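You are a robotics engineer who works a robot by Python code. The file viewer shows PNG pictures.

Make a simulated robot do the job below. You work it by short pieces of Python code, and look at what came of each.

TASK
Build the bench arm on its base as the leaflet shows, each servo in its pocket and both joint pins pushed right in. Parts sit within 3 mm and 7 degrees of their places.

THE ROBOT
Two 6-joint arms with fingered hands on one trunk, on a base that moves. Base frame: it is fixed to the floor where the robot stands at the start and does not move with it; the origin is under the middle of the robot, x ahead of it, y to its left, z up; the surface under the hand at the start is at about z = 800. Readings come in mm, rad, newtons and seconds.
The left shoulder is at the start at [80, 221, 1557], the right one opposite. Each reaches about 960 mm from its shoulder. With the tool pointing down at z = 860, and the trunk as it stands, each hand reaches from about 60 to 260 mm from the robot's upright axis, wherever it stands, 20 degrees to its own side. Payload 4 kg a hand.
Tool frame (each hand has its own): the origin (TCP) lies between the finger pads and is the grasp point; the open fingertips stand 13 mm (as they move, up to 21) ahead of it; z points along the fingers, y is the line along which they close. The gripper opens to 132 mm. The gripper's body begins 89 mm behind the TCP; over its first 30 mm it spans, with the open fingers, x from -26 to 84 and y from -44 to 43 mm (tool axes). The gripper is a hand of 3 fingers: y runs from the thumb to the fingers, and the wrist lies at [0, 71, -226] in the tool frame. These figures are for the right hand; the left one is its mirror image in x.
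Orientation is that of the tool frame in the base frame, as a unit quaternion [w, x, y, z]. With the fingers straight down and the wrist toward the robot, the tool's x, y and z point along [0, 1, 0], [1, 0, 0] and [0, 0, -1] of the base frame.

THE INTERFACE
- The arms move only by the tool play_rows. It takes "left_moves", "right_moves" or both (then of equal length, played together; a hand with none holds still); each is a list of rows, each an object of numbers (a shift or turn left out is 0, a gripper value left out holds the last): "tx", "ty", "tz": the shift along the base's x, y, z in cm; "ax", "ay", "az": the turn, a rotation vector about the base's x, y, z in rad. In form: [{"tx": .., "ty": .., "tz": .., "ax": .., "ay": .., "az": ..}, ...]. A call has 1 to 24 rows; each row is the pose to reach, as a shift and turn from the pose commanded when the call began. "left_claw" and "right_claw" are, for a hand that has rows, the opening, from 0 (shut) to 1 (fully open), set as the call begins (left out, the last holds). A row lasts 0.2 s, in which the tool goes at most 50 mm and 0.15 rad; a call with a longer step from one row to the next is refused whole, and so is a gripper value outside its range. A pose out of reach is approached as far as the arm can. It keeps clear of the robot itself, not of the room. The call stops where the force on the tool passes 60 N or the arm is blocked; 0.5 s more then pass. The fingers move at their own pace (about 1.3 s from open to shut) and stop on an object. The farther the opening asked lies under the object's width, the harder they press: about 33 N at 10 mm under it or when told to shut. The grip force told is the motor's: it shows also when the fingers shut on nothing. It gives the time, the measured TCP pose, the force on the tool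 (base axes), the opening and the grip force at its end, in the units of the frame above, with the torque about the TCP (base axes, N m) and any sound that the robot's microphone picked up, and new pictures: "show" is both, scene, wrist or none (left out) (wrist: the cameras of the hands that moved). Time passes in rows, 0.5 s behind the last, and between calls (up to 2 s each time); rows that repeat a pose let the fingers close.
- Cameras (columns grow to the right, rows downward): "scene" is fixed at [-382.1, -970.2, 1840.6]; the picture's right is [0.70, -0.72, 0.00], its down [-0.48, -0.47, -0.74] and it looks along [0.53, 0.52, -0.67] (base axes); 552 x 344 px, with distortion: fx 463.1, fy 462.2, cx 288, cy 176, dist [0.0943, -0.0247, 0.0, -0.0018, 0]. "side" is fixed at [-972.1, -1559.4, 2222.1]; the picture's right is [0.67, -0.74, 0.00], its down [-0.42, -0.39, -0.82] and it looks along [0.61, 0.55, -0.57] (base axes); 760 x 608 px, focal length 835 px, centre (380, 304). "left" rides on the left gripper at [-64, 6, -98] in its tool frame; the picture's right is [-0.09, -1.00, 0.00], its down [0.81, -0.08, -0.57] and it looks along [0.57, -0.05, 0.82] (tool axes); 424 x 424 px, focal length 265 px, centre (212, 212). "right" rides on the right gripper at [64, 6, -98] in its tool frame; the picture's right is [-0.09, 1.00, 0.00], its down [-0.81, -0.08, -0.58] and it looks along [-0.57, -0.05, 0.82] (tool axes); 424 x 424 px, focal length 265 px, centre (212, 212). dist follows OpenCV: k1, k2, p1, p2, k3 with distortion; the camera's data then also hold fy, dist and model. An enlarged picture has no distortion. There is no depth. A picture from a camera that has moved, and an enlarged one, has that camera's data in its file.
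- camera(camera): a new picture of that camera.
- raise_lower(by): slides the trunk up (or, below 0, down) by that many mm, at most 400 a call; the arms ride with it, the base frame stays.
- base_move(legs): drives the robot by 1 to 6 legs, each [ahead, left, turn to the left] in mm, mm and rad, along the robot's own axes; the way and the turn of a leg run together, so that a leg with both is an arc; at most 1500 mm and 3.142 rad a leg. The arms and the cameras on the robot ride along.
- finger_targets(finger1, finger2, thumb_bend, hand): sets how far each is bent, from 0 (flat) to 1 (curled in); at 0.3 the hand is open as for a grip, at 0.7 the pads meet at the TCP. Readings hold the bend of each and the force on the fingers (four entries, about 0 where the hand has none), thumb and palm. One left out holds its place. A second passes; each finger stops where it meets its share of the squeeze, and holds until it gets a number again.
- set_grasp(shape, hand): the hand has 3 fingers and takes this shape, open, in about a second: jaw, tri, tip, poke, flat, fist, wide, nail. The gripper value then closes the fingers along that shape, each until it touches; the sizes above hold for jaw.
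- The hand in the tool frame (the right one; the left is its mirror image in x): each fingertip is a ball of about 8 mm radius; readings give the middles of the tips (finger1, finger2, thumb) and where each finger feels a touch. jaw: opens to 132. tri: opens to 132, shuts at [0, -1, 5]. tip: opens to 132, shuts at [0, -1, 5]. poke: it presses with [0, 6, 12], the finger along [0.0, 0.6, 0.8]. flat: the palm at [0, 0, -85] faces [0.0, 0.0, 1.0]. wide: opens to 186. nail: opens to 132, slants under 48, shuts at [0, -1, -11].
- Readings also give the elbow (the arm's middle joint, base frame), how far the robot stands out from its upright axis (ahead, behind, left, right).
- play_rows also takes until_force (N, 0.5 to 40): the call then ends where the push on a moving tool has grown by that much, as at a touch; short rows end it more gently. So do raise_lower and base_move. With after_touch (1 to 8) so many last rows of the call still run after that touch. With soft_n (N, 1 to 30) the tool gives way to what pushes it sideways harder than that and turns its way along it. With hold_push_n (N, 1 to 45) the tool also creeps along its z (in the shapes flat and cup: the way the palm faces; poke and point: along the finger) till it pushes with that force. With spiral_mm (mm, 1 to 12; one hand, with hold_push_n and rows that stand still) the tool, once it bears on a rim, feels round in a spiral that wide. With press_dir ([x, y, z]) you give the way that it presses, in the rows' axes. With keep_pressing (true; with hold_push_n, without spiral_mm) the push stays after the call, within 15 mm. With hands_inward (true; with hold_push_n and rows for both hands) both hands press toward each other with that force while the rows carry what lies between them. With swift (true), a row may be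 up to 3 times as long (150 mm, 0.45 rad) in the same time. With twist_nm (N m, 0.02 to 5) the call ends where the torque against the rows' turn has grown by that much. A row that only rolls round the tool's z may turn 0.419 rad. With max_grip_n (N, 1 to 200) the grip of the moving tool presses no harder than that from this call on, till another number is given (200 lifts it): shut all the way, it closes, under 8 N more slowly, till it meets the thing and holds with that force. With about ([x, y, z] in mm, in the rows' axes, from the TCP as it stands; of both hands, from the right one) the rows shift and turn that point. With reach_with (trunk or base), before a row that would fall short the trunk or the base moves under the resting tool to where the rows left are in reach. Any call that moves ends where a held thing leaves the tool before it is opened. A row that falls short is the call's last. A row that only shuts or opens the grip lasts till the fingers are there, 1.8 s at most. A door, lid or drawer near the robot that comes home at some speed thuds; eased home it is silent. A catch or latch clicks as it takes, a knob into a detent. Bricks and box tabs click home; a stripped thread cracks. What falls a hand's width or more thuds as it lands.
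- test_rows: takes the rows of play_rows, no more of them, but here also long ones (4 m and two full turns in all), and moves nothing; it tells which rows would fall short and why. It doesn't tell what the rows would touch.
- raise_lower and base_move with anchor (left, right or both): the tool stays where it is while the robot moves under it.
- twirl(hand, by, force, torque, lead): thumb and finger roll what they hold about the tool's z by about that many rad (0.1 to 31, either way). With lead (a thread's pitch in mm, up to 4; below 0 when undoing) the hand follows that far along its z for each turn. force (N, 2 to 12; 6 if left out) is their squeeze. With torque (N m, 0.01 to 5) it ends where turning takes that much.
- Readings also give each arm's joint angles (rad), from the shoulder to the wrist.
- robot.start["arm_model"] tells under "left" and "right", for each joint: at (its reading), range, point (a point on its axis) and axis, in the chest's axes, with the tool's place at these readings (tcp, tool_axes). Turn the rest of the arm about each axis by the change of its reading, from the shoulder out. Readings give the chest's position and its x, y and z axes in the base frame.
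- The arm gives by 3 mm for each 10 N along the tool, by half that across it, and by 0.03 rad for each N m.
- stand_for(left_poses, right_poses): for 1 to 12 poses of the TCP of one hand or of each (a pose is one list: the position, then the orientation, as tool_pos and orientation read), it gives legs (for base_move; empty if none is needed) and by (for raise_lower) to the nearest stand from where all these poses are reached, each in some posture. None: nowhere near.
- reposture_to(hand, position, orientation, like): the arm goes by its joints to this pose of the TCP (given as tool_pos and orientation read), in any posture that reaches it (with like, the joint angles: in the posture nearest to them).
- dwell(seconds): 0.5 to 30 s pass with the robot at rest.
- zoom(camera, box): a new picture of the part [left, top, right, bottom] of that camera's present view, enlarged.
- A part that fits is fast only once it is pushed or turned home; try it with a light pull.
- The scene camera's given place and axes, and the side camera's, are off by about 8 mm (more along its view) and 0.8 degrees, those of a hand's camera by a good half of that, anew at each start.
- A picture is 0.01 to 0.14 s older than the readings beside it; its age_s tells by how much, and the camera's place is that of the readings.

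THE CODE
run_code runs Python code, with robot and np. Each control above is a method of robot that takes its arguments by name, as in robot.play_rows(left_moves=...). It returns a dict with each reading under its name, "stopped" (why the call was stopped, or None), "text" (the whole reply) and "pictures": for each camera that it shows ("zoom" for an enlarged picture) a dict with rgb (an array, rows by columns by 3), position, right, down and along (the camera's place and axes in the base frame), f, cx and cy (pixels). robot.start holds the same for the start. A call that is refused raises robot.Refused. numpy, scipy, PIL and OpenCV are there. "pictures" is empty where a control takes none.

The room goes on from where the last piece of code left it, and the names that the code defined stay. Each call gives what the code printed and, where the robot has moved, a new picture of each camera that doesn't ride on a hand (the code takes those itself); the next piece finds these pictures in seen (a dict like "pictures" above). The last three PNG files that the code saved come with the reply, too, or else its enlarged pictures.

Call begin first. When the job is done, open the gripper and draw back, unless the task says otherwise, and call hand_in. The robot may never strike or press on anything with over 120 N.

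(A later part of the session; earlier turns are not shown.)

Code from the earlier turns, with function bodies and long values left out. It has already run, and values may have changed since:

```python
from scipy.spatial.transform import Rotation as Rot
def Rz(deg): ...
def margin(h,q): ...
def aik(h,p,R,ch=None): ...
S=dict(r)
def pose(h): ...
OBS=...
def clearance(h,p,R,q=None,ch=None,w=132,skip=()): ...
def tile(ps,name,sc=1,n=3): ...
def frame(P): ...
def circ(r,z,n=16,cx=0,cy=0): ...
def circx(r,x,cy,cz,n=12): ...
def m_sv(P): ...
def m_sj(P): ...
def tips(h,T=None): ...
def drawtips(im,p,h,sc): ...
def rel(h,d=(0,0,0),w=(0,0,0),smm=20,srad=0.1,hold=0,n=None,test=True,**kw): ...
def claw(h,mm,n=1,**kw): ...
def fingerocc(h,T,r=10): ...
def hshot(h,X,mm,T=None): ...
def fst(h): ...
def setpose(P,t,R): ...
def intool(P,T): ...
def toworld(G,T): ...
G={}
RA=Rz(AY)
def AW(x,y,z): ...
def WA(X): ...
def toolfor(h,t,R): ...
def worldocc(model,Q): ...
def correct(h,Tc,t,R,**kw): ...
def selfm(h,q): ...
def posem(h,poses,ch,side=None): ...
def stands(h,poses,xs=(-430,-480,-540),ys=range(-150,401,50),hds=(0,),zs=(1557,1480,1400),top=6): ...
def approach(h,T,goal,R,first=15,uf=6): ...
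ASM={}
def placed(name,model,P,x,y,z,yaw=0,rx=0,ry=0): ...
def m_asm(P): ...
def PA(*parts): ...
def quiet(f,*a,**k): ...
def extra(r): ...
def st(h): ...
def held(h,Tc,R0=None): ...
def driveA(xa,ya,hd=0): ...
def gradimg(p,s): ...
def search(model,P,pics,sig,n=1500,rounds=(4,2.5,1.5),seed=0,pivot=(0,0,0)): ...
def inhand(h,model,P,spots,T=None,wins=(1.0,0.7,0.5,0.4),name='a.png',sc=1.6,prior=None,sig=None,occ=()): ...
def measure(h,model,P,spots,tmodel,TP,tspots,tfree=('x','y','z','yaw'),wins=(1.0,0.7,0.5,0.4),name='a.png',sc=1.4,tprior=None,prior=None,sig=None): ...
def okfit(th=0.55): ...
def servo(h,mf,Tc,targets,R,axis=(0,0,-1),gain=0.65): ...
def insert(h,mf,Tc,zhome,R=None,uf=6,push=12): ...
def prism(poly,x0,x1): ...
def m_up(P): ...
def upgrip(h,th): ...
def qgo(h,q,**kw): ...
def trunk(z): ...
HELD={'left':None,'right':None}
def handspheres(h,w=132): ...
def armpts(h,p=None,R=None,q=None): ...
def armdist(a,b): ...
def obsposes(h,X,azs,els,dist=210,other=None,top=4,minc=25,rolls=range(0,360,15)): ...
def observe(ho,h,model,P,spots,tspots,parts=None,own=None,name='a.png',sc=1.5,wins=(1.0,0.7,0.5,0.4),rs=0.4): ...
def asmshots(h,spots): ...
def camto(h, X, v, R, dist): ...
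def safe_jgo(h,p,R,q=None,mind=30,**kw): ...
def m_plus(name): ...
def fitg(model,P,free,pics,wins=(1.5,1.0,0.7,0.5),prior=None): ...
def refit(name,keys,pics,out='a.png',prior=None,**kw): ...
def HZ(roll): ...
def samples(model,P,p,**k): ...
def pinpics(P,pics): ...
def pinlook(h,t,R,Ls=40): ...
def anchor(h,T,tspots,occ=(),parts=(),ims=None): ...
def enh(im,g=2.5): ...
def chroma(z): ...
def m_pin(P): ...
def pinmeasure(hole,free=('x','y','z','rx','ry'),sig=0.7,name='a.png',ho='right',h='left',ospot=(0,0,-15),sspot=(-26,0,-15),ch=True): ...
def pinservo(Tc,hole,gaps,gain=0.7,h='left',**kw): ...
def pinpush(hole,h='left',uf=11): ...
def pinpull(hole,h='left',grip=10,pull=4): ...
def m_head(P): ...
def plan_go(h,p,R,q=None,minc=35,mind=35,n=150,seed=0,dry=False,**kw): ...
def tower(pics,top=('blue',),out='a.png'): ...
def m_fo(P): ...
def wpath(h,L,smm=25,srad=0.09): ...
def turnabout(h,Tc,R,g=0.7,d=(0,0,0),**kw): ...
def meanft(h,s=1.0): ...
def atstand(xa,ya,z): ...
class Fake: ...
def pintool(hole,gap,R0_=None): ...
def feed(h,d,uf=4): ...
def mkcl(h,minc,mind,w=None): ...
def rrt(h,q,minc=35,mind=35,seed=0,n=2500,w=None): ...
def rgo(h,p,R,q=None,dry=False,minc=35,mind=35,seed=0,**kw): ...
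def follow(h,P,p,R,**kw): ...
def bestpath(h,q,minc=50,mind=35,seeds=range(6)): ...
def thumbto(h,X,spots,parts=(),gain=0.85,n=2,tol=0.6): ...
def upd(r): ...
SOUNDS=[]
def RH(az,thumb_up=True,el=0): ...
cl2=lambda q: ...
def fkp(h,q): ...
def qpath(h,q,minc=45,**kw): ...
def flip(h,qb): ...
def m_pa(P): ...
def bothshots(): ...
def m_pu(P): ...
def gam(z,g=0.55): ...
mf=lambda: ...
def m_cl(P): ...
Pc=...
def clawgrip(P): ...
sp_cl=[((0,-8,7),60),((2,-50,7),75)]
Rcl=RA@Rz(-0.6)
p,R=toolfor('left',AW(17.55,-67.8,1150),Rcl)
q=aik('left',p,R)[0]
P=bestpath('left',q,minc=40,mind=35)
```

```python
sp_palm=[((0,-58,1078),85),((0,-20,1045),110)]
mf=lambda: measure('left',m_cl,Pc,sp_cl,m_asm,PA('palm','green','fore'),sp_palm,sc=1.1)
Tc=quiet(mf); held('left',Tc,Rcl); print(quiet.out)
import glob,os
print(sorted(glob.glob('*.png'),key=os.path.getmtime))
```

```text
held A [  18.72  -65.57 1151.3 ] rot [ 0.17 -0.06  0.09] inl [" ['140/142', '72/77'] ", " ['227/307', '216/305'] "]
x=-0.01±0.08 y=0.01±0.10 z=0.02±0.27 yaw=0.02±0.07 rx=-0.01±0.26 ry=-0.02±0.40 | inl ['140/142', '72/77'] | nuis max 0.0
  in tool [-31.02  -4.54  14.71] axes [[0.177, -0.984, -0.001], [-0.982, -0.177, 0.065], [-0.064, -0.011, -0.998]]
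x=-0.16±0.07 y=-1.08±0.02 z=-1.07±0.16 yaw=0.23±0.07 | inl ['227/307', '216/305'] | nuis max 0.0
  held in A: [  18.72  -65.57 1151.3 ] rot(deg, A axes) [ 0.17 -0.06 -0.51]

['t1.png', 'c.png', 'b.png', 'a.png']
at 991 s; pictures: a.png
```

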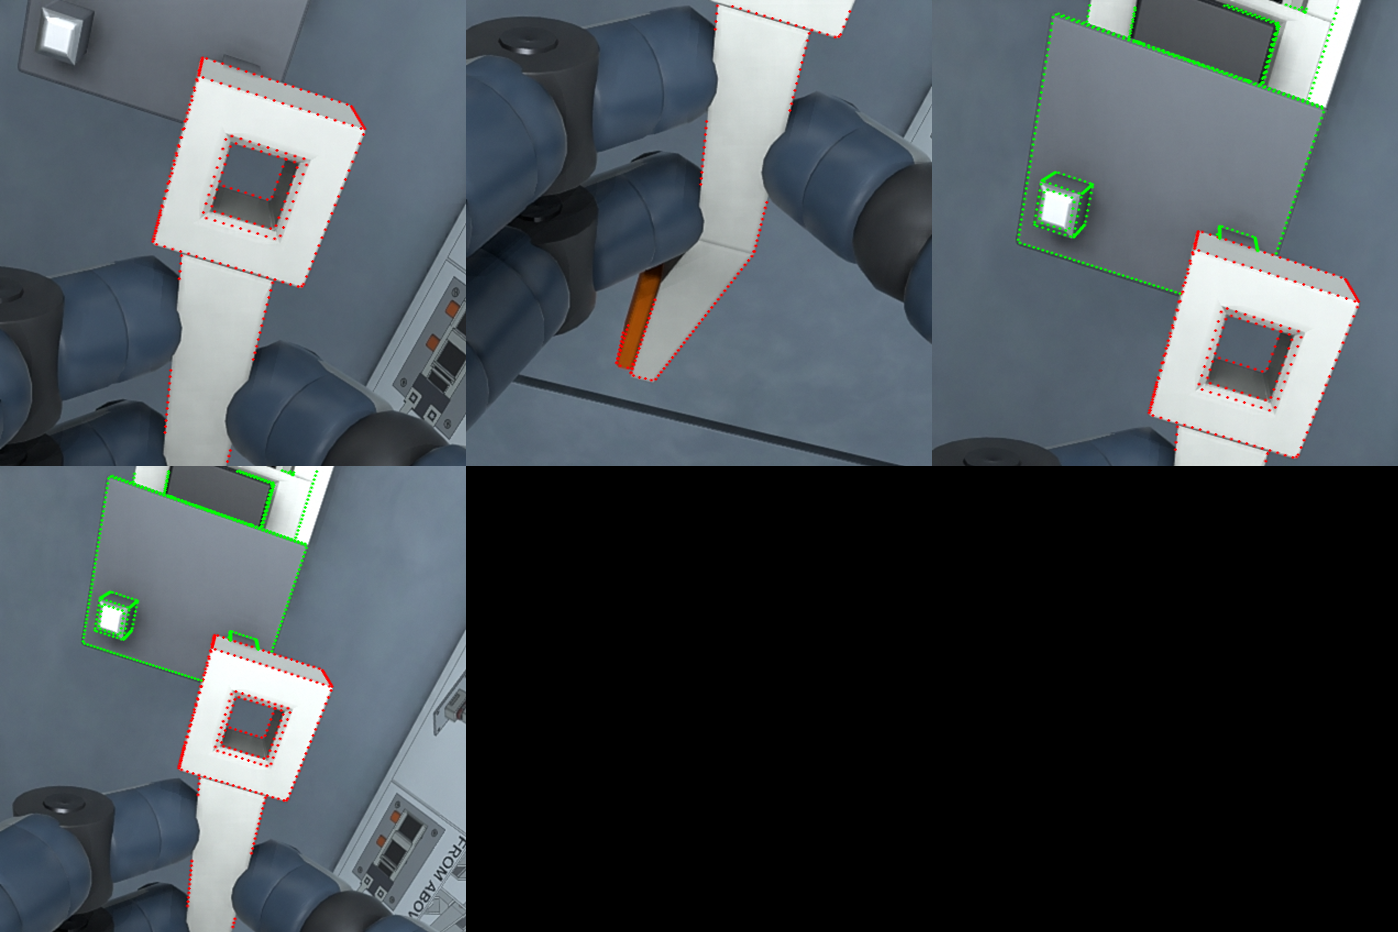

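```python
a=robot.zoom(camera='scene',box=[370,170,440,240])['pictures']['zoom']['rgb']
b=robot.zoom(camera='side',box=[430,290,510,370])['pictures']['zoom']['rgb']
c=robot.camera(camera='left')['pictures']['left']['rgb']
d=robot.camera(camera='right')['pictures']['right']['rgb']
tile([a,b,c,d],'a.png')
```

```text
at 991 s; pictures: a.png
```

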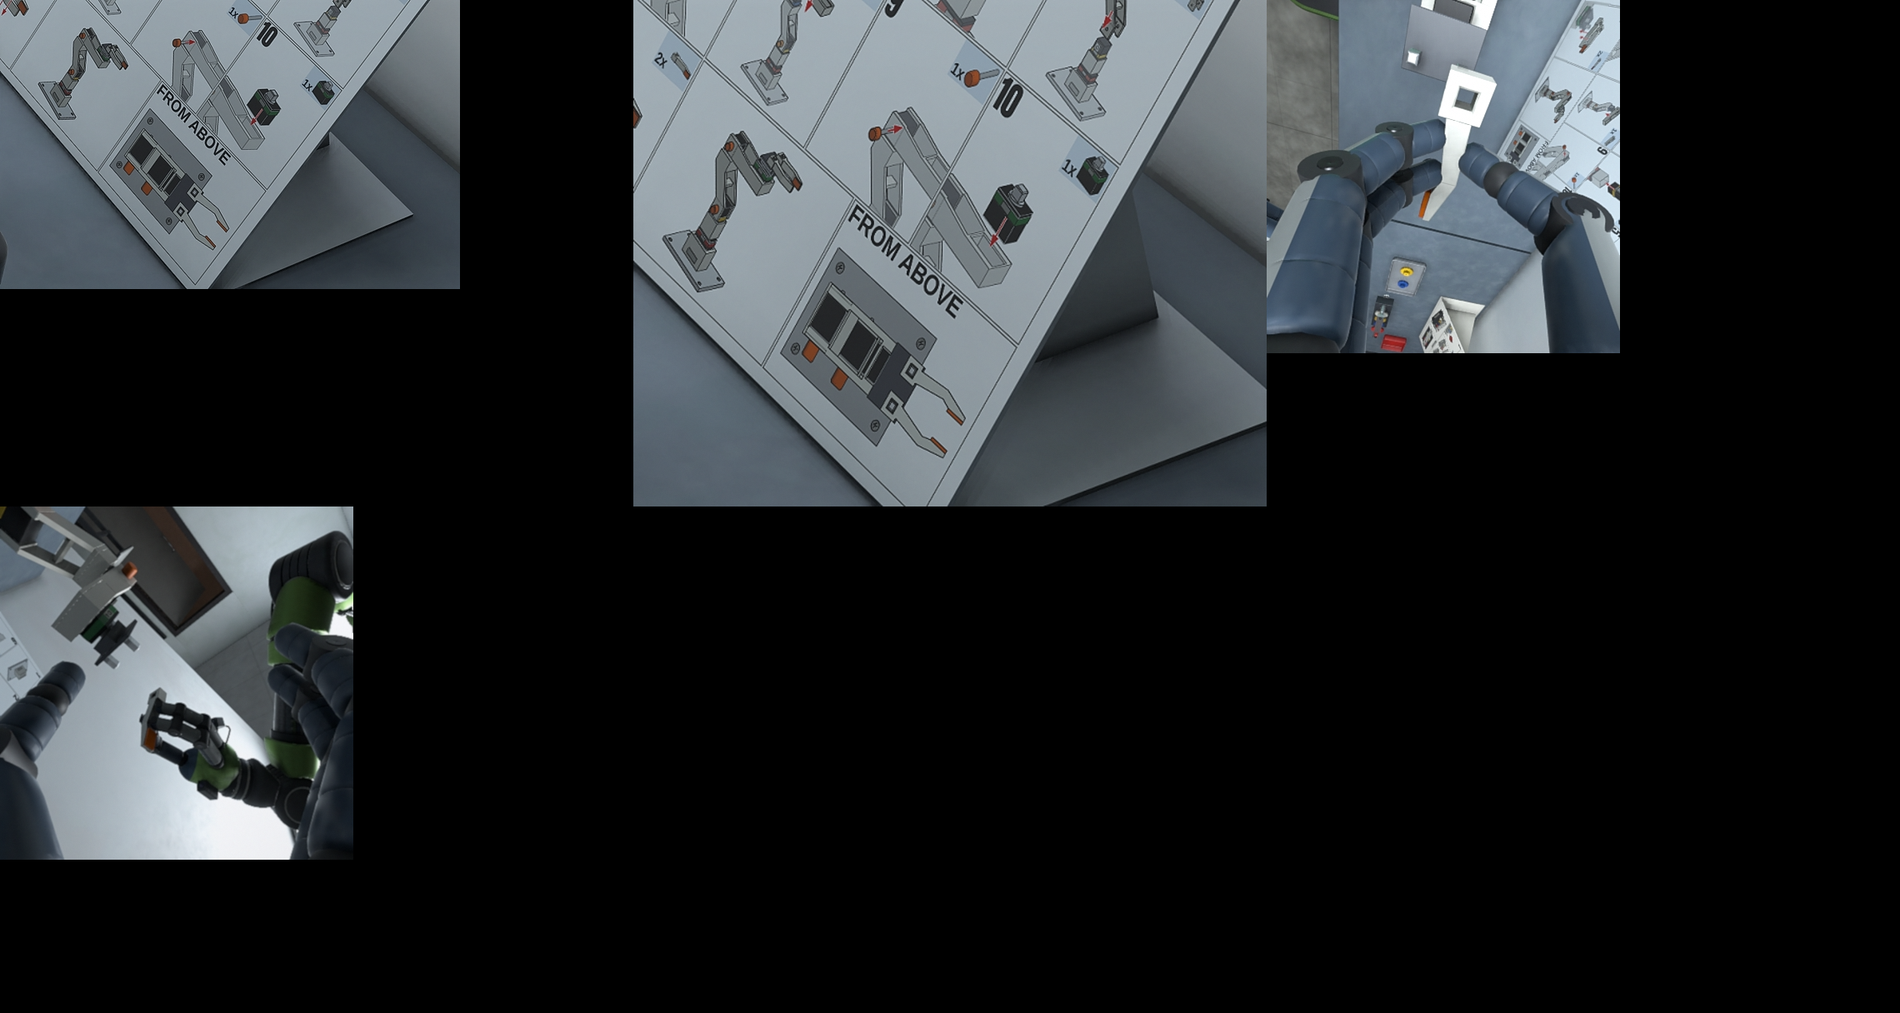

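```python
def peg(sg,z):
    Pp=ASM['palm'][1]; t,R=frame(Pp); return t+R@np.array([sg*Pp['px'],Pp['y0']-Pp['Y']+Pp['pe'],z]),R
for sg in(1,-1): print(peg(sg,0)[0],peg(sg,17.4)[0])
Rcl=RA@peg(1,0)[1]
sp_palm=[((0,-58,1078),75)]
mf=lambda: measure('left',m_cl,Pc,sp_cl,m_asm,PA('palm'),sp_palm,sc=1.1)
Tc=servo('left',mf,Tc,[AW(*peg(1,50)[0]),AW(*peg(1,30)[0])],Rcl); print(peg(1,30)[0])
To=observe('right','left',m_cl,Pc,[((0,-30,7),110)],[((0,-60,1078),80)],parts=('palm','green'),name='b.png')
```

```text
[  17.5   -67.78 1074.62] [  17.71  -67.97 1092.02]
[ -18.24  -67.39 1075.07] [ -18.03  -67.58 1092.47]
  held A [  17.34  -69.22 1125.43] rot [-0.3  -0.    0.22] inl [" ['138/142', '72/77'] ", " ['160/206'] "]
  held A [  18.42  -67.73 1104.12] rot [ 0.22 -0.01 -0.13] inl [" ['135/142', '71/77'] ", " ['150/185'] "]
[  17.87  -68.11 1104.62]
x=2.46±0.44 y=0.83±0.59 z=1.24±0.18 yaw=-0.20±0.22 rx=0.33±0.11 ry=0.07±0.27 | inl ['152/217'] | nuis max 0.0
x=0.20±0.31 y=-0.61±0.33 z=-0.46±0.05 yaw=-0.11±0.16 | inl ['261/451'] | nuis max 0.0
  held in A: [  18.65  -67.45 1105.89] rot(deg, A axes) [ 1.16  0.78 -0.78]
at 995 s; pictures: scene, side, a.png, b.png
```

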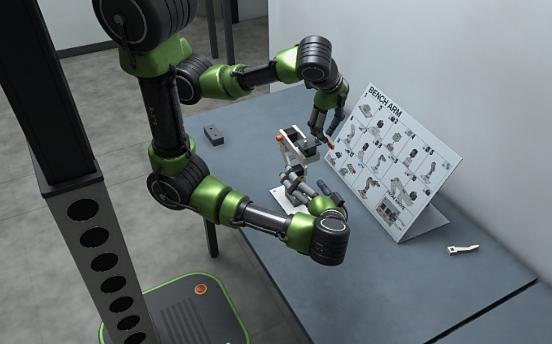

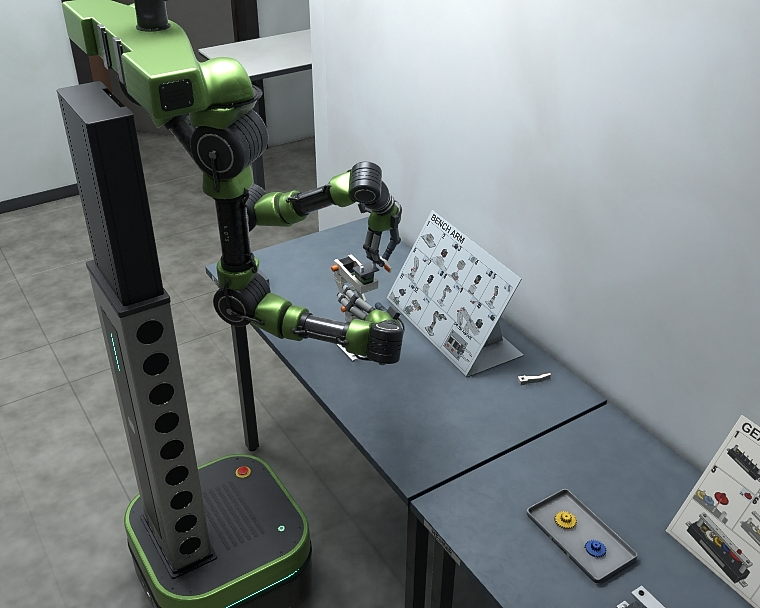

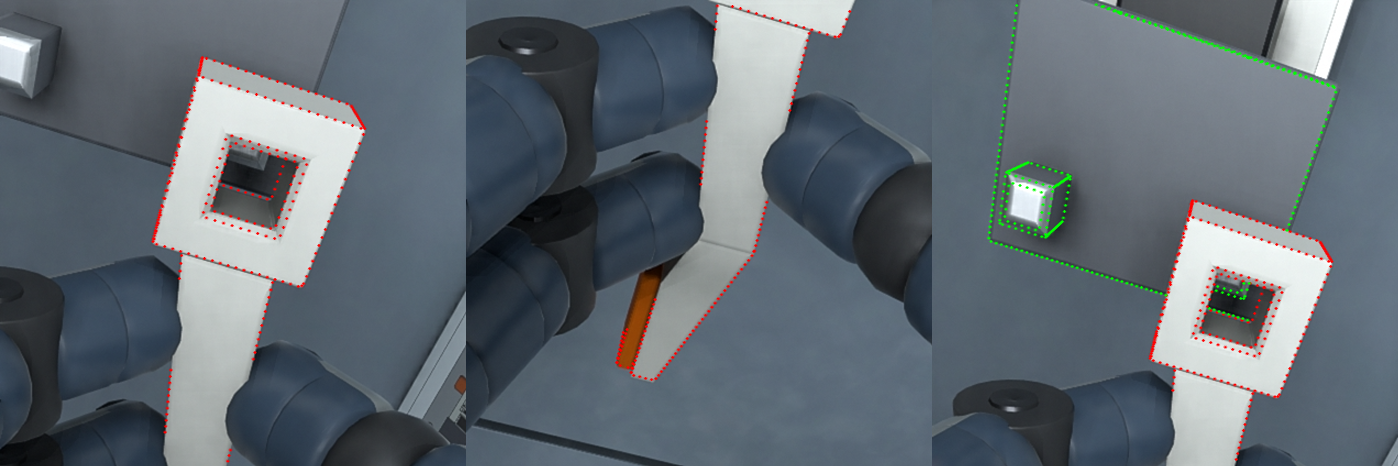

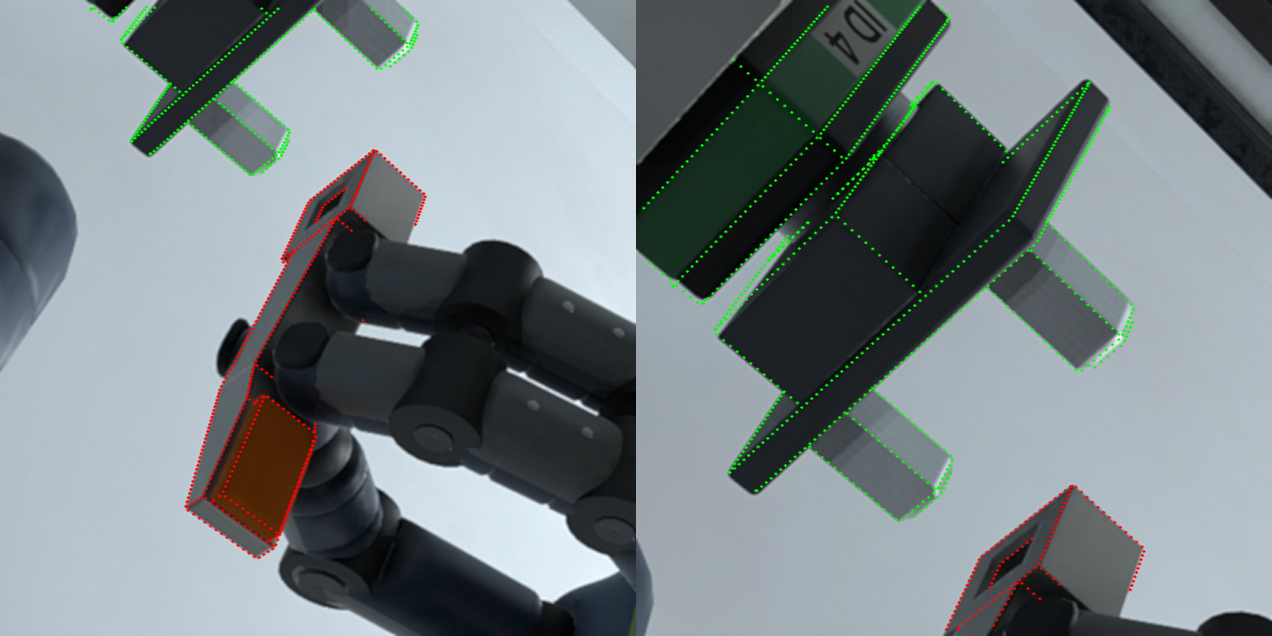

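```python
Tc=servo('left',mf,Tc,[AW(*peg(1,21)[0]),AW(*peg(1,18.5)[0])],Rcl); print(peg(1,18.5)[0])
To=observe('right','left',m_cl,Pc,[((0,-30,7),110)],[((8,-66,1086),55)],parts=('palm','green'),name='b.png')
```

```text
held A [  18.16  -68.17 1095.62] rot [ 0.2   0.06 -0.1 ] inl [" ['138/142', '72/77'] ", " ['139/174'] "]
  held A [  17.96  -68.31 1093.52] rot [-0.18  0.04  0.3 ] inl [" ['137/142', '72/77'] ", " ['135/169'] "]
[  17.73  -67.98 1093.12]
x=1.00±0.44 y=1.60±0.59 z=1.10±0.16 yaw=-0.23±0.23 rx=0.32±0.10 ry=0.08±0.26 | inl ['162/214'] | nuis max 0.0
x=-0.07±0.42 y=-1.14±0.46 z=-0.59±0.08 yaw=-0.12±0.16 | inl ['180/276'] | nuis max 0.0
  held in A: [  18.56  -67.34 1095.39] rot(deg, A axes) [ 0.75  0.84 -0.38]
at 997 s; pictures: scene, side, a.png, b.png
```

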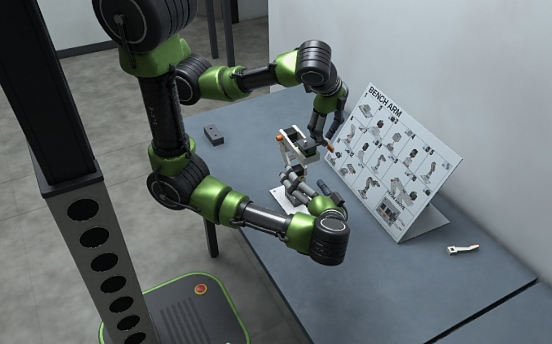

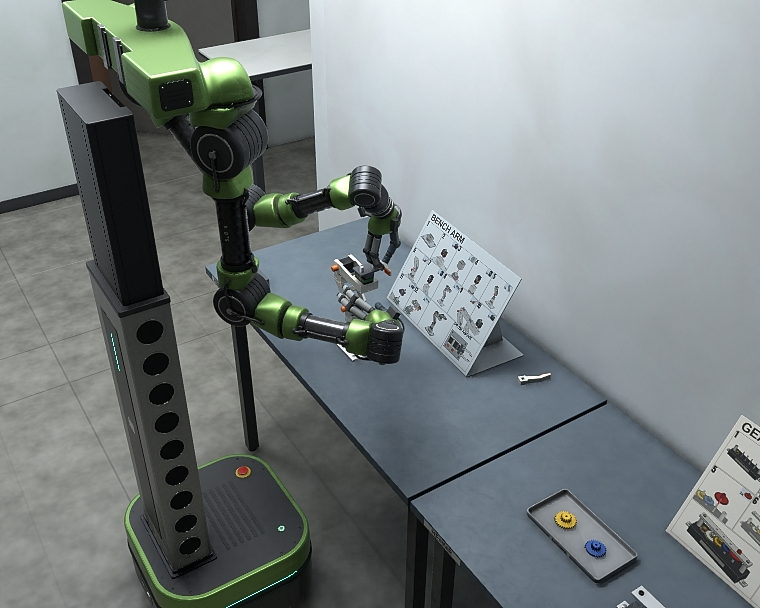

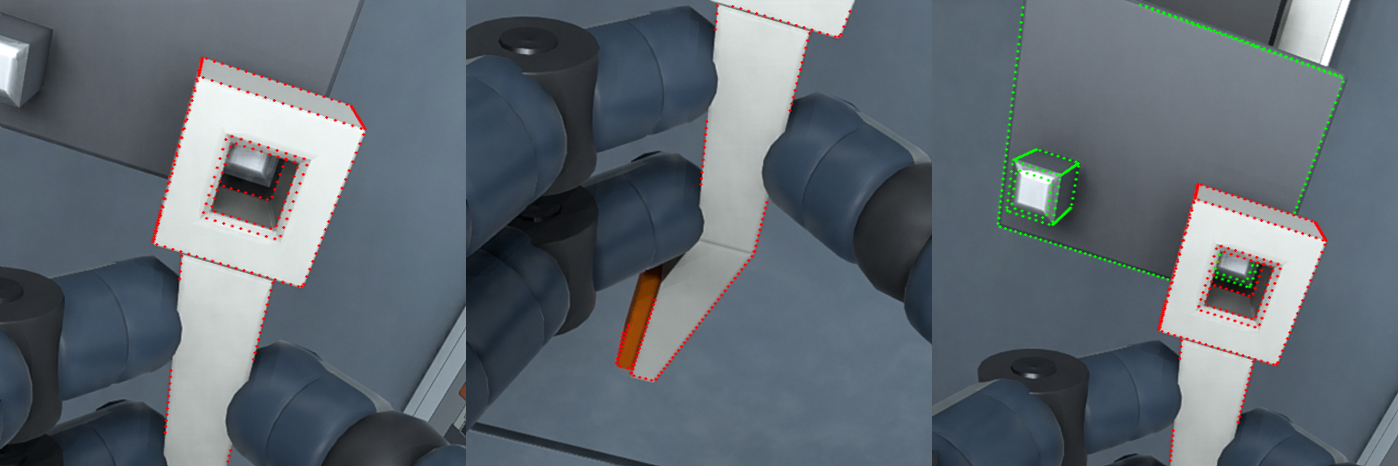

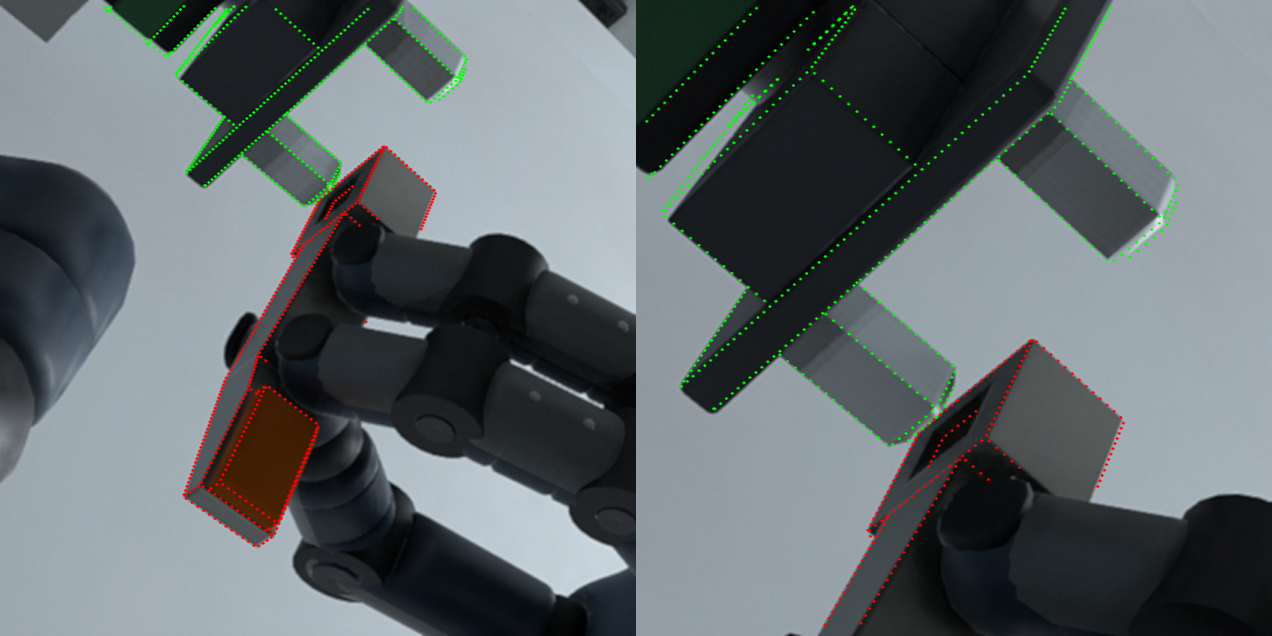

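```python
f0,t0_=meanft('left',1.0); ax_=Rcl[:,2]
rel('left',-ax_*8+RA@[0,-0.1,0],smm=2,until_force=2.5,hold=1); print(S['stopped']); f,t_=meanft('left',0.6); print(f-f0,t_-t0_)
Tc=quiet(mf); held('left',Tc,Rcl)
if not S['stopped'] and abs(f-f0).max()<1.5:
    rel('left',-ax_*8,smm=2,until_force=2.5,hold=1); print(S['stopped']); f,t_=meanft('left',0.6); print(f-f0,t_-t0_)
    Tc=quiet(mf); held('left',Tc,Rcl)
To=observe('right','left',m_cl,Pc,[((0,-30,7),110)],[((8,-66,1083),55)],parts=('palm','green'),name='b.png')
```

```text
meanF_A [0.13 0.28 0.15] T_A [0.029, 0.008, -0.01]
None
  meanF_A [ 0.03  0.13 -0.23] T_A [0.003, -0.01, -0.03]
[-0.1  -0.15 -0.38] [-0.03 -0.02 -0.02]
  held A [  17.83  -68.38 1086.38] rot [-0.07 -0.03  0.27] inl [" ['133/140', '70/76'] ", " ['147/167'] "]
None
  meanF_A [ 0.09 -0.01  0.19] T_A [0.015, -0.017, -0.03]
[-0.04 -0.29  0.04] [-0.01 -0.02 -0.02]
  held A [  17.66  -68.16 1077.53] rot [-0.01 -0.29  0.12] inl [" ['124/128', '68/75'] ", " ['147/174'] "]
x=0.26±0.46 y=0.58±0.64 z=1.13±0.13 yaw=-0.29±0.24 rx=0.37±0.10 ry=0.19±0.28 | inl ['147/202'] | nuis max 0.0
x=-0.40±0.42 y=-0.17±0.61 z=-0.88±0.10 yaw=-0.04±0.19 | inl ['148/262'] | nuis max 0.0
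  held in A: [  17.28  -69.21 1079.09] rot(deg, A axes) [ 0.97  0.62 -1.05]
at 1002 s; pictures: scene, side, a.png, b.png
```

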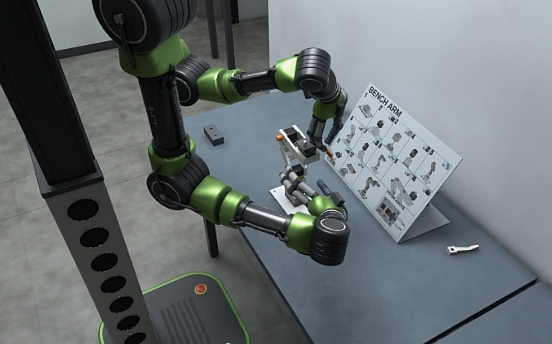

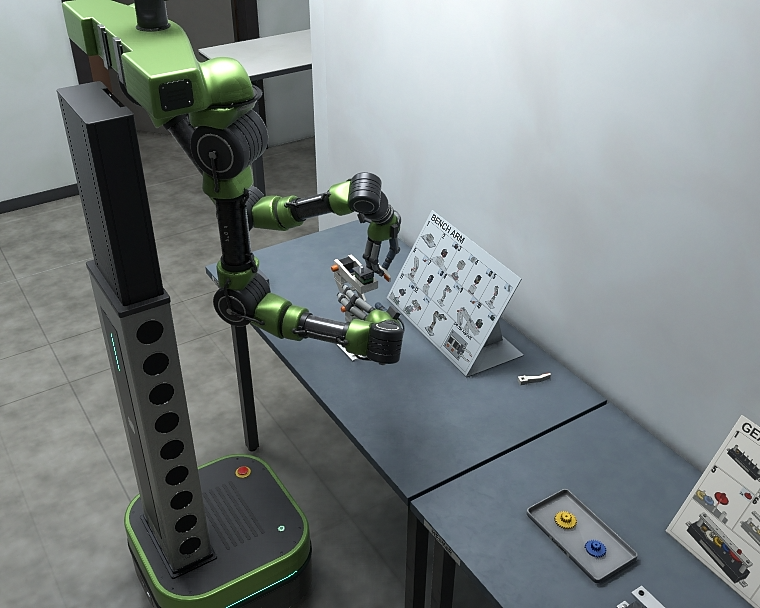

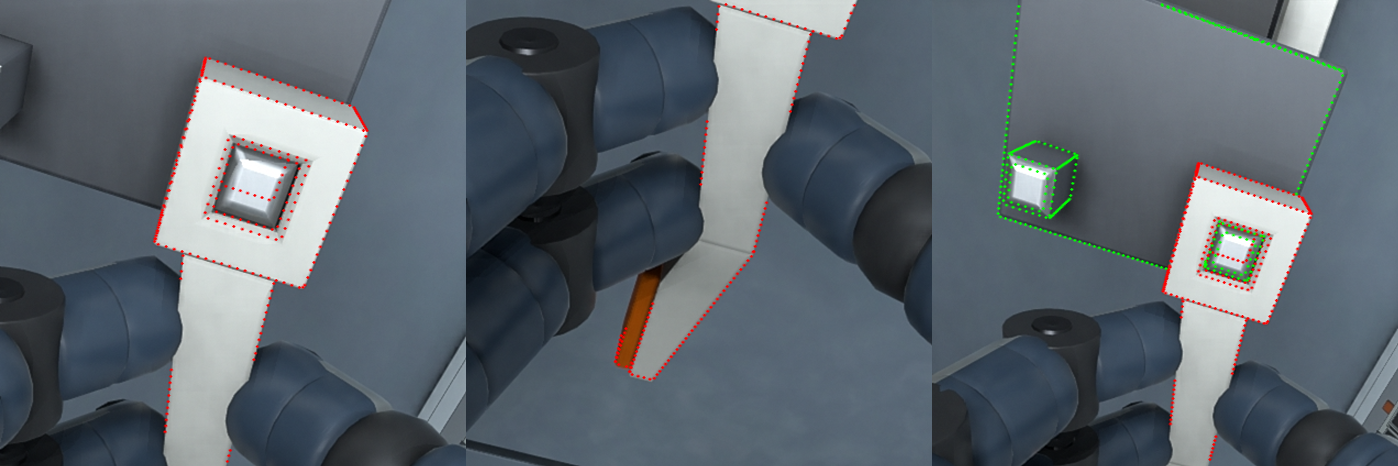

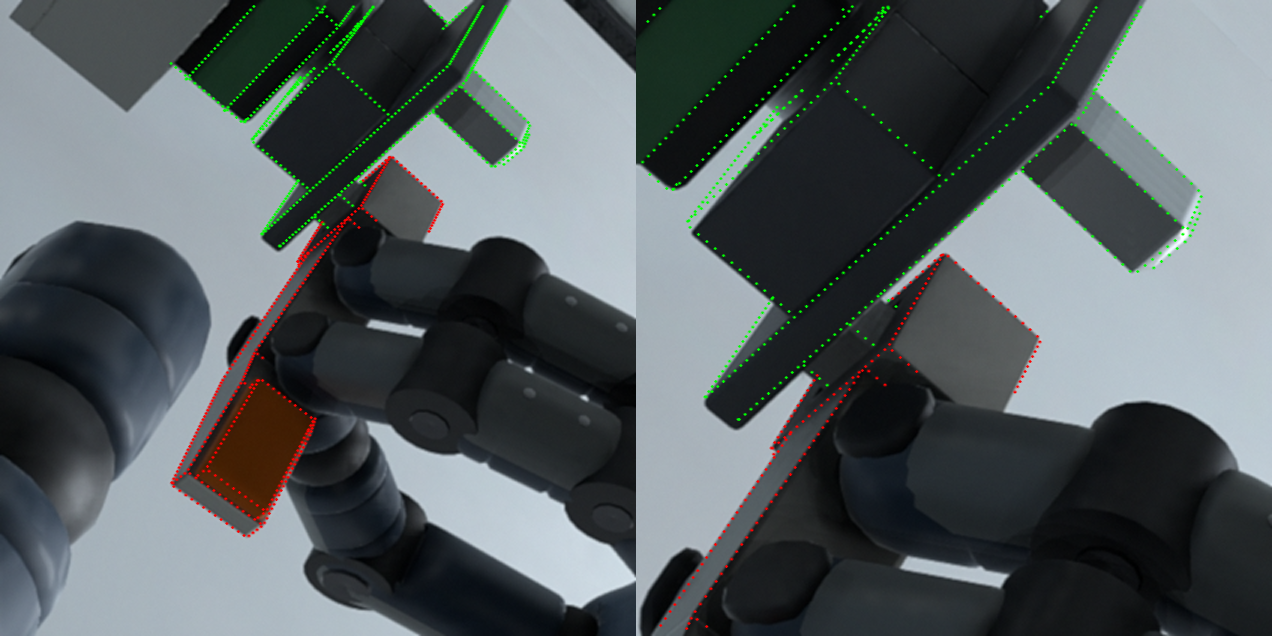

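```python
z0=pose('left')[0][2]
rel('left',-ax_*6,smm=0.75,until_force=2.0,hold=1); print(S['stopped'],pose('left')[0][2]-z0); f,t_=meanft('left',0.8); print(f-f0,t_-t0_)
Tc=quiet(mf); held('left',Tc,Rcl)
To=observe('right','left',m_cl,Pc,[((0,-30,7),110)],[((8,-66,1080),55)],parts=('palm','green'),name='b.png')
```

```text
None -5.599999999999909
  meanF_A [ 0.38 -0.55  1.34] T_A [0.053, -0.007, -0.01]
[ 0.25 -0.83  1.19] [ 0.02 -0.01  0.  ]
  held A [  17.37  -67.59 1073.91] rot [ 1.48  0.7  -0.29] inl [" ['94/105', '73/79'] ", " ['157/182'] "]
x=-0.09±0.50 y=0.70±0.70 z=1.12±0.13 yaw=-0.29±0.26 rx=0.10±0.13 ry=-0.09±0.32 | inl ['112/152'] | nuis max 0.0
x=0.42±0.37 y=0.71±0.45 z=-1.19±0.07 yaw=0.05±0.19 | inl ['160/277'] | nuis max 0.0
  held in A: [  16.8   -69.16 1074.75] rot(deg, A axes) [ 2.2   1.34 -1.19]
at 1005 s; pictures: scene, side, a.png, b.png
```

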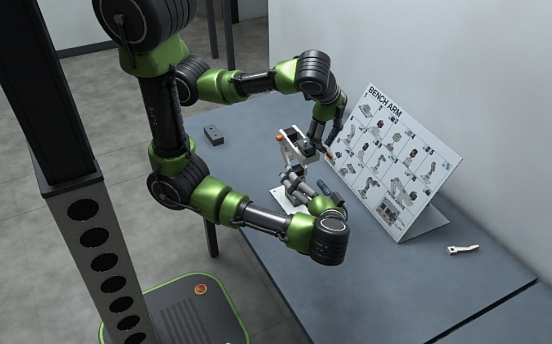

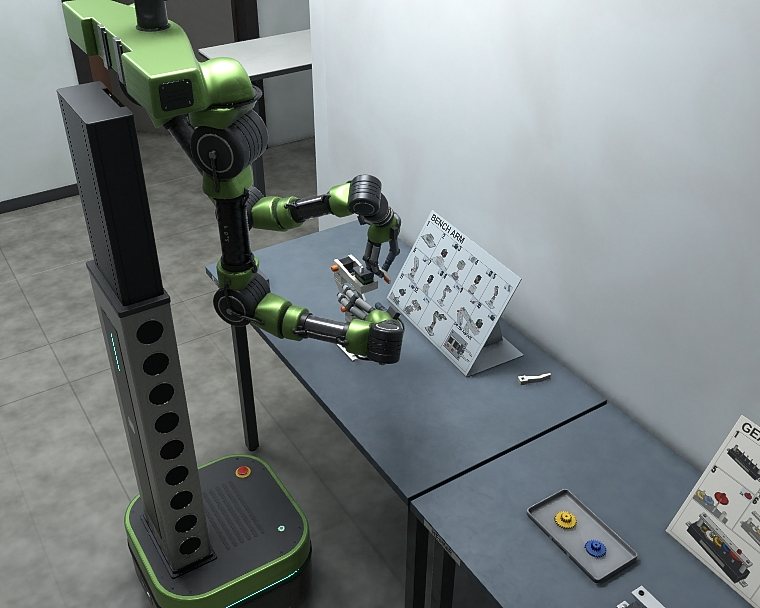

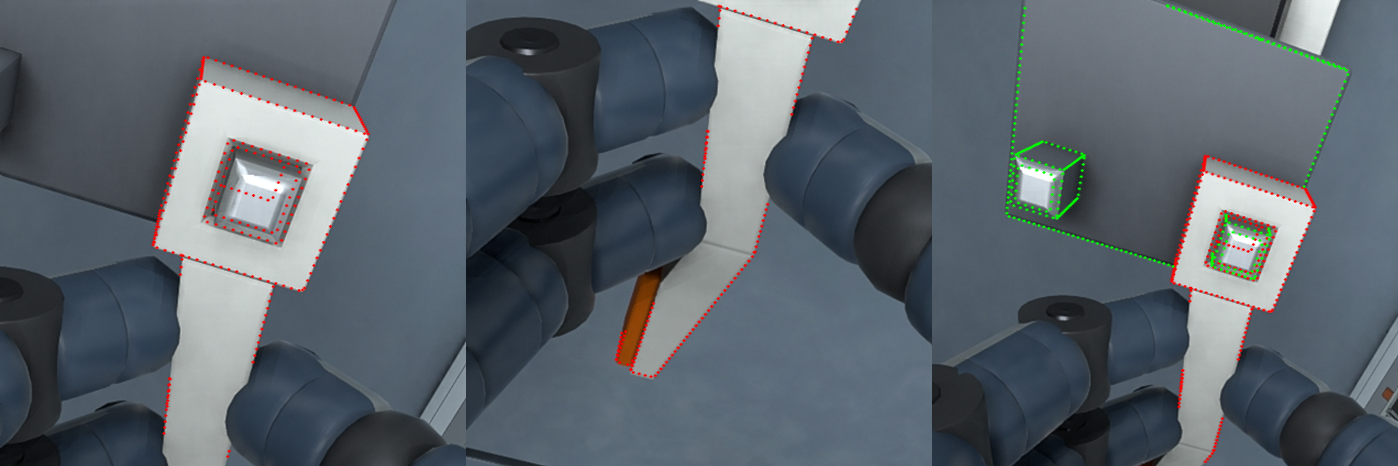

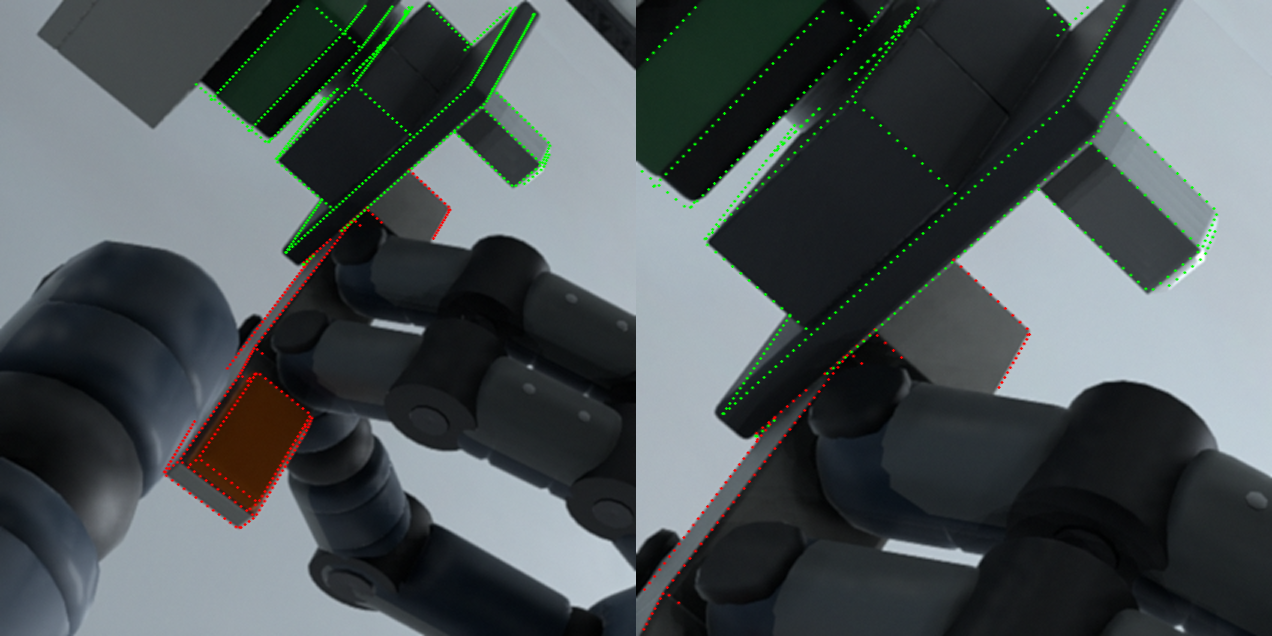

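```python
rel('left',ax_*0.9,hold=1); f,t_=meanft('left',0.8); print(f-f0,t_-t0_)
claw('left',0,3,max_grip_n=3); claw('left',16,5); st('left'); f,t_=meanft('left',0.8); print(f-f0,t_-t0_)
claw('left',26,4)
Tc=quiet(mf); held('left',Tc,Rcl)
To=observe('right','left',m_cl,Pc,[((0,-30,7),110)],[((8,-66,1075),65)],parts=('palm','green'),name='b.png',rs=1.5)
```

```text
meanF_A [ 0.8  -0.64  1.02] T_A [0.034, -0.012, -0.03]
[ 0.67 -0.92  0.87] [ 0.01 -0.02 -0.02]
left pos [ 350.2 -352.8 1085.8] A [  17.39 -100.21 1085.8 ] yaw 175.2 z [-0.073, 0.014, -0.997] F_A [-1.    0.25  0.5 ] T [0.01, -0.03, 0.01] w 16.5 gf 0.1 q [-0.89  0.46  0.    1.51 -0.54 -1.63 -2.2 ]
  meanF_A [ 0.26  0.33 -0.13] T_A [-0.003, 0.01, 0.03]
[ 0.13  0.05 -0.28] [-0.03  0.    0.04]
  held A [  17.52  -67.63 1074.17] rot [ 2.78  0.44 -0.77] inl [" ['137/151', '162/172'] ", " ['159/181'] "]
x=-0.01±0.64 y=-0.10±0.87 z=0.56±0.11 yaw=-0.52±0.41 rx=0.18±0.16 ry=-0.43±0.48 | inl ['111/159'] | nuis max 0.0
x=0.64±0.33 y=0.39±0.40 z=-0.68±0.06 yaw=0.13±0.18 | inl ['185/329'] | nuis max 0.0
  held in A: [  16.29  -69.88 1074.88] rot(deg, A axes) [ 3.56  0.75 -1.93]
at 1012 s; pictures: scene, side, a.png, b.png
```

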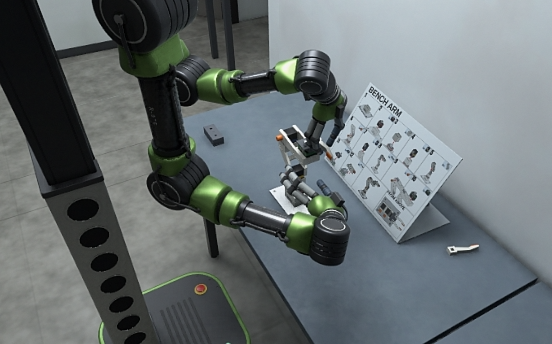

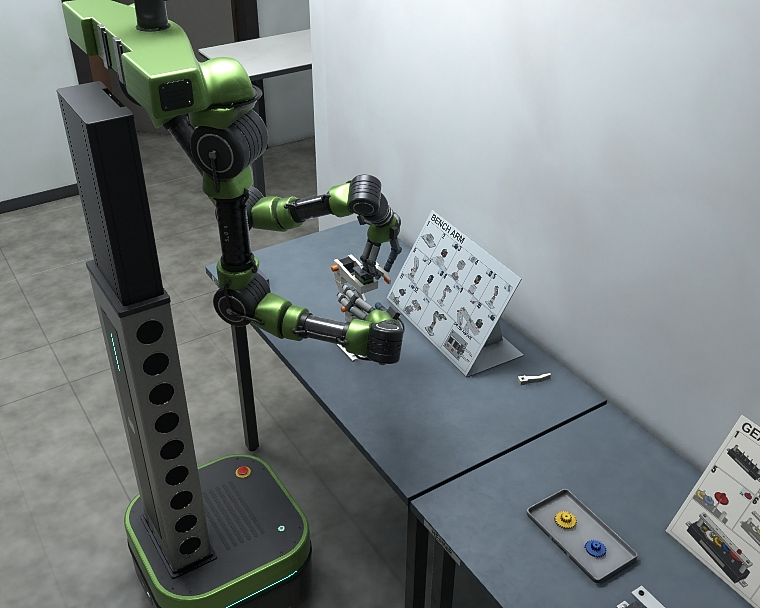

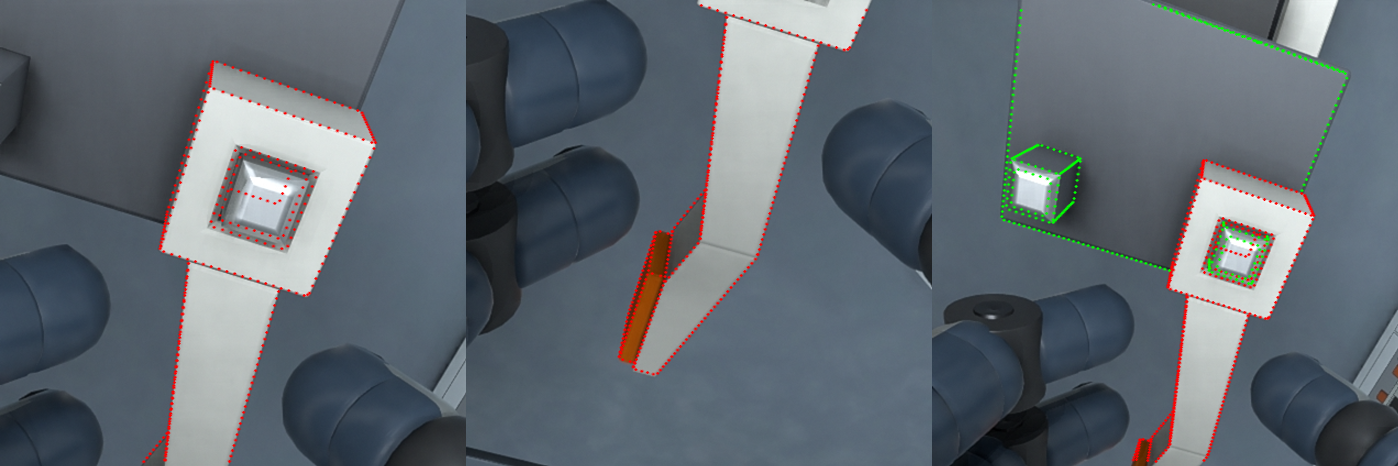

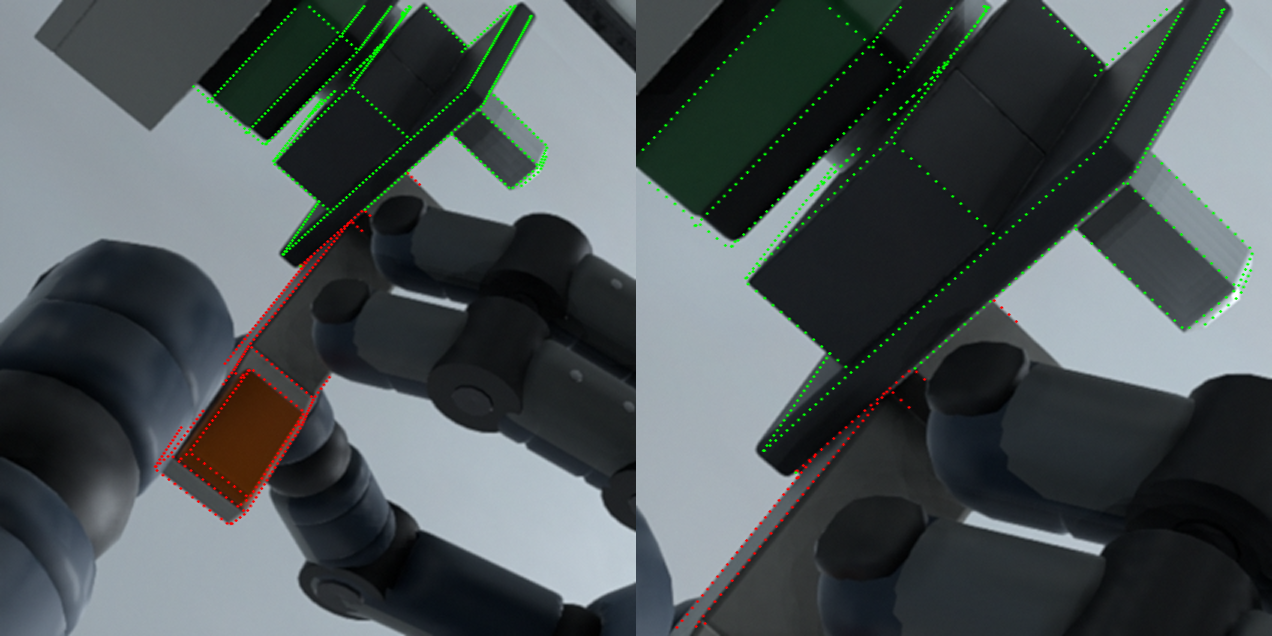

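```python
t,R=toworld(G['left'],Tc); e=Rot.from_matrix(RA.T@R).as_euler('xyz',degrees=True); print(WA(t),e)
placed('claw1',m_cl,Pc,*WA(t),yaw=e[2],rx=e[0],ry=e[1]); HELD['left']=None
rel('left',(0,0,30),smm=8,until_force=3); rel('left',(0,0,25),smm=20,hold=1); st('left')
print(SOUNDS)
```

```text
[  17.52  -67.63 1074.17] [ 3.38  1.21 -1.36]
left pos [ 351.7 -354.4 1140.5] A [  19.25 -101.37 1140.5 ] yaw 175.2 z [-0.073, 0.014, -0.997] F_A [ 0.83  1.15 -0.2 ] T [0.0, -0.01, -0.01] w 25.4 gf 0.1 q [-0.89  0.51  0.    1.6  -0.55 -1.75 -2.28]
[]
at 1014 s; pictures: scene, side
```

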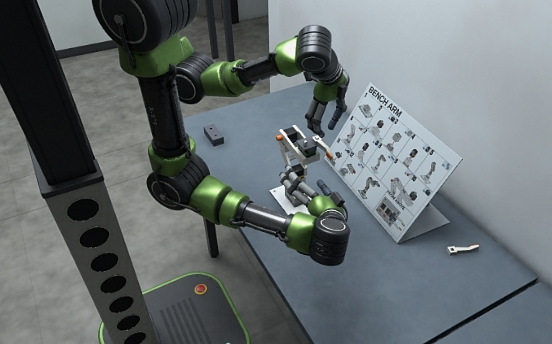

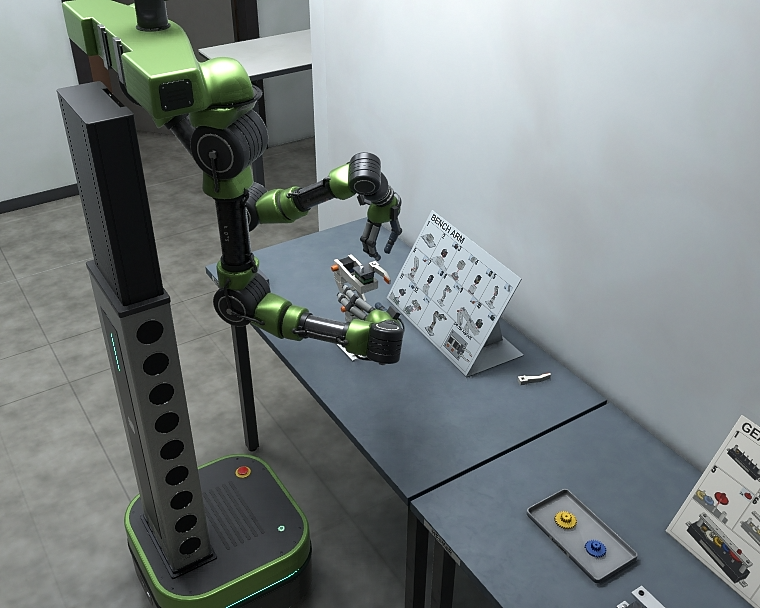

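```python
pics=asmshots('left',[((0,-62,1080),85),((15,-110,1080),90),((0,-20,1050),100)])+asmshots('right',[((0,-58,1070),80),((15,-105,1080),100),((0,-20,1030),130)])
keys=['x','y','z','yaw','rx','ry']
for name in ['palm','claw1','palm','claw1']:
    quiet(refit,name,keys,pics,out=None); print(name,{k:round(float(ASM[name][1][k]),2) for k in keys}, quiet.out[-160:])
P=refit('claw1',keys,pics)
```

```text
palm {'x': -0.21, 'y': -49.23, 'z': 1074.77, 'yaw': -0.46, 'rx': 1.2, 'ry': 1.32} =-49.23±0.04 p_z=1074.77±0.05 p_yaw=-0.46±0.08 p_rx=1.20±0.10 p_ry=1.32±0.07 | inl ['364/448', '232/268', '391/515', '278/564', '233/524', '508/1074'] nuis 8.4

claw1 {'x': 17.75, 'y': -67.61, 'z': 1075.02, 'yaw': -1.48, 'rx': 3.45, 'ry': -0.03} -67.61±0.05 p_z=1075.02±0.05 p_yaw=-1.48±0.06 p_rx=3.45±0.07 p_ry=-0.03±0.17 | inl ['358/427', '219/246', '385/494', '326/587', '325/553', '492/1083'] nuis 7.5

palm {'x': -0.21, 'y': -49.27, 'z': 1074.76, 'yaw': -0.48, 'rx': 1.21, 'ry': 1.31} =-49.27±0.04 p_z=1074.76±0.04 p_yaw=-0.48±0.08 p_rx=1.21±0.10 p_ry=1.31±0.07 | inl ['355/425', '215/245', '381/492', '327/587', '322/553', '505/1084'] nuis 7.7

claw1 {'x': 17.75, 'y': -67.64, 'z': 1075.01, 'yaw': -1.49, 'rx': 3.46, 'ry': -0.02} -67.64±0.05 p_z=1075.01±0.05 p_yaw=-1.49±0.06 p_rx=3.46±0.07 p_ry=-0.02±0.17 | inl ['358/427', '219/246', '389/494', '326/587', '323/553', '491/1083'] nuis 7.5

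p_x=17.75±0.05 p_y=-67.64±0.05 p_z=1075.01±0.05 p_yaw=-1.48±0.06 p_rx=3.46±0.07 p_ry=-0.03±0.17 | inl ['358/427', '219/246', '388/494', '325/587', '322/553', '492/1083'] nuis 7.6
at 1014 s; pictures: a.png
```

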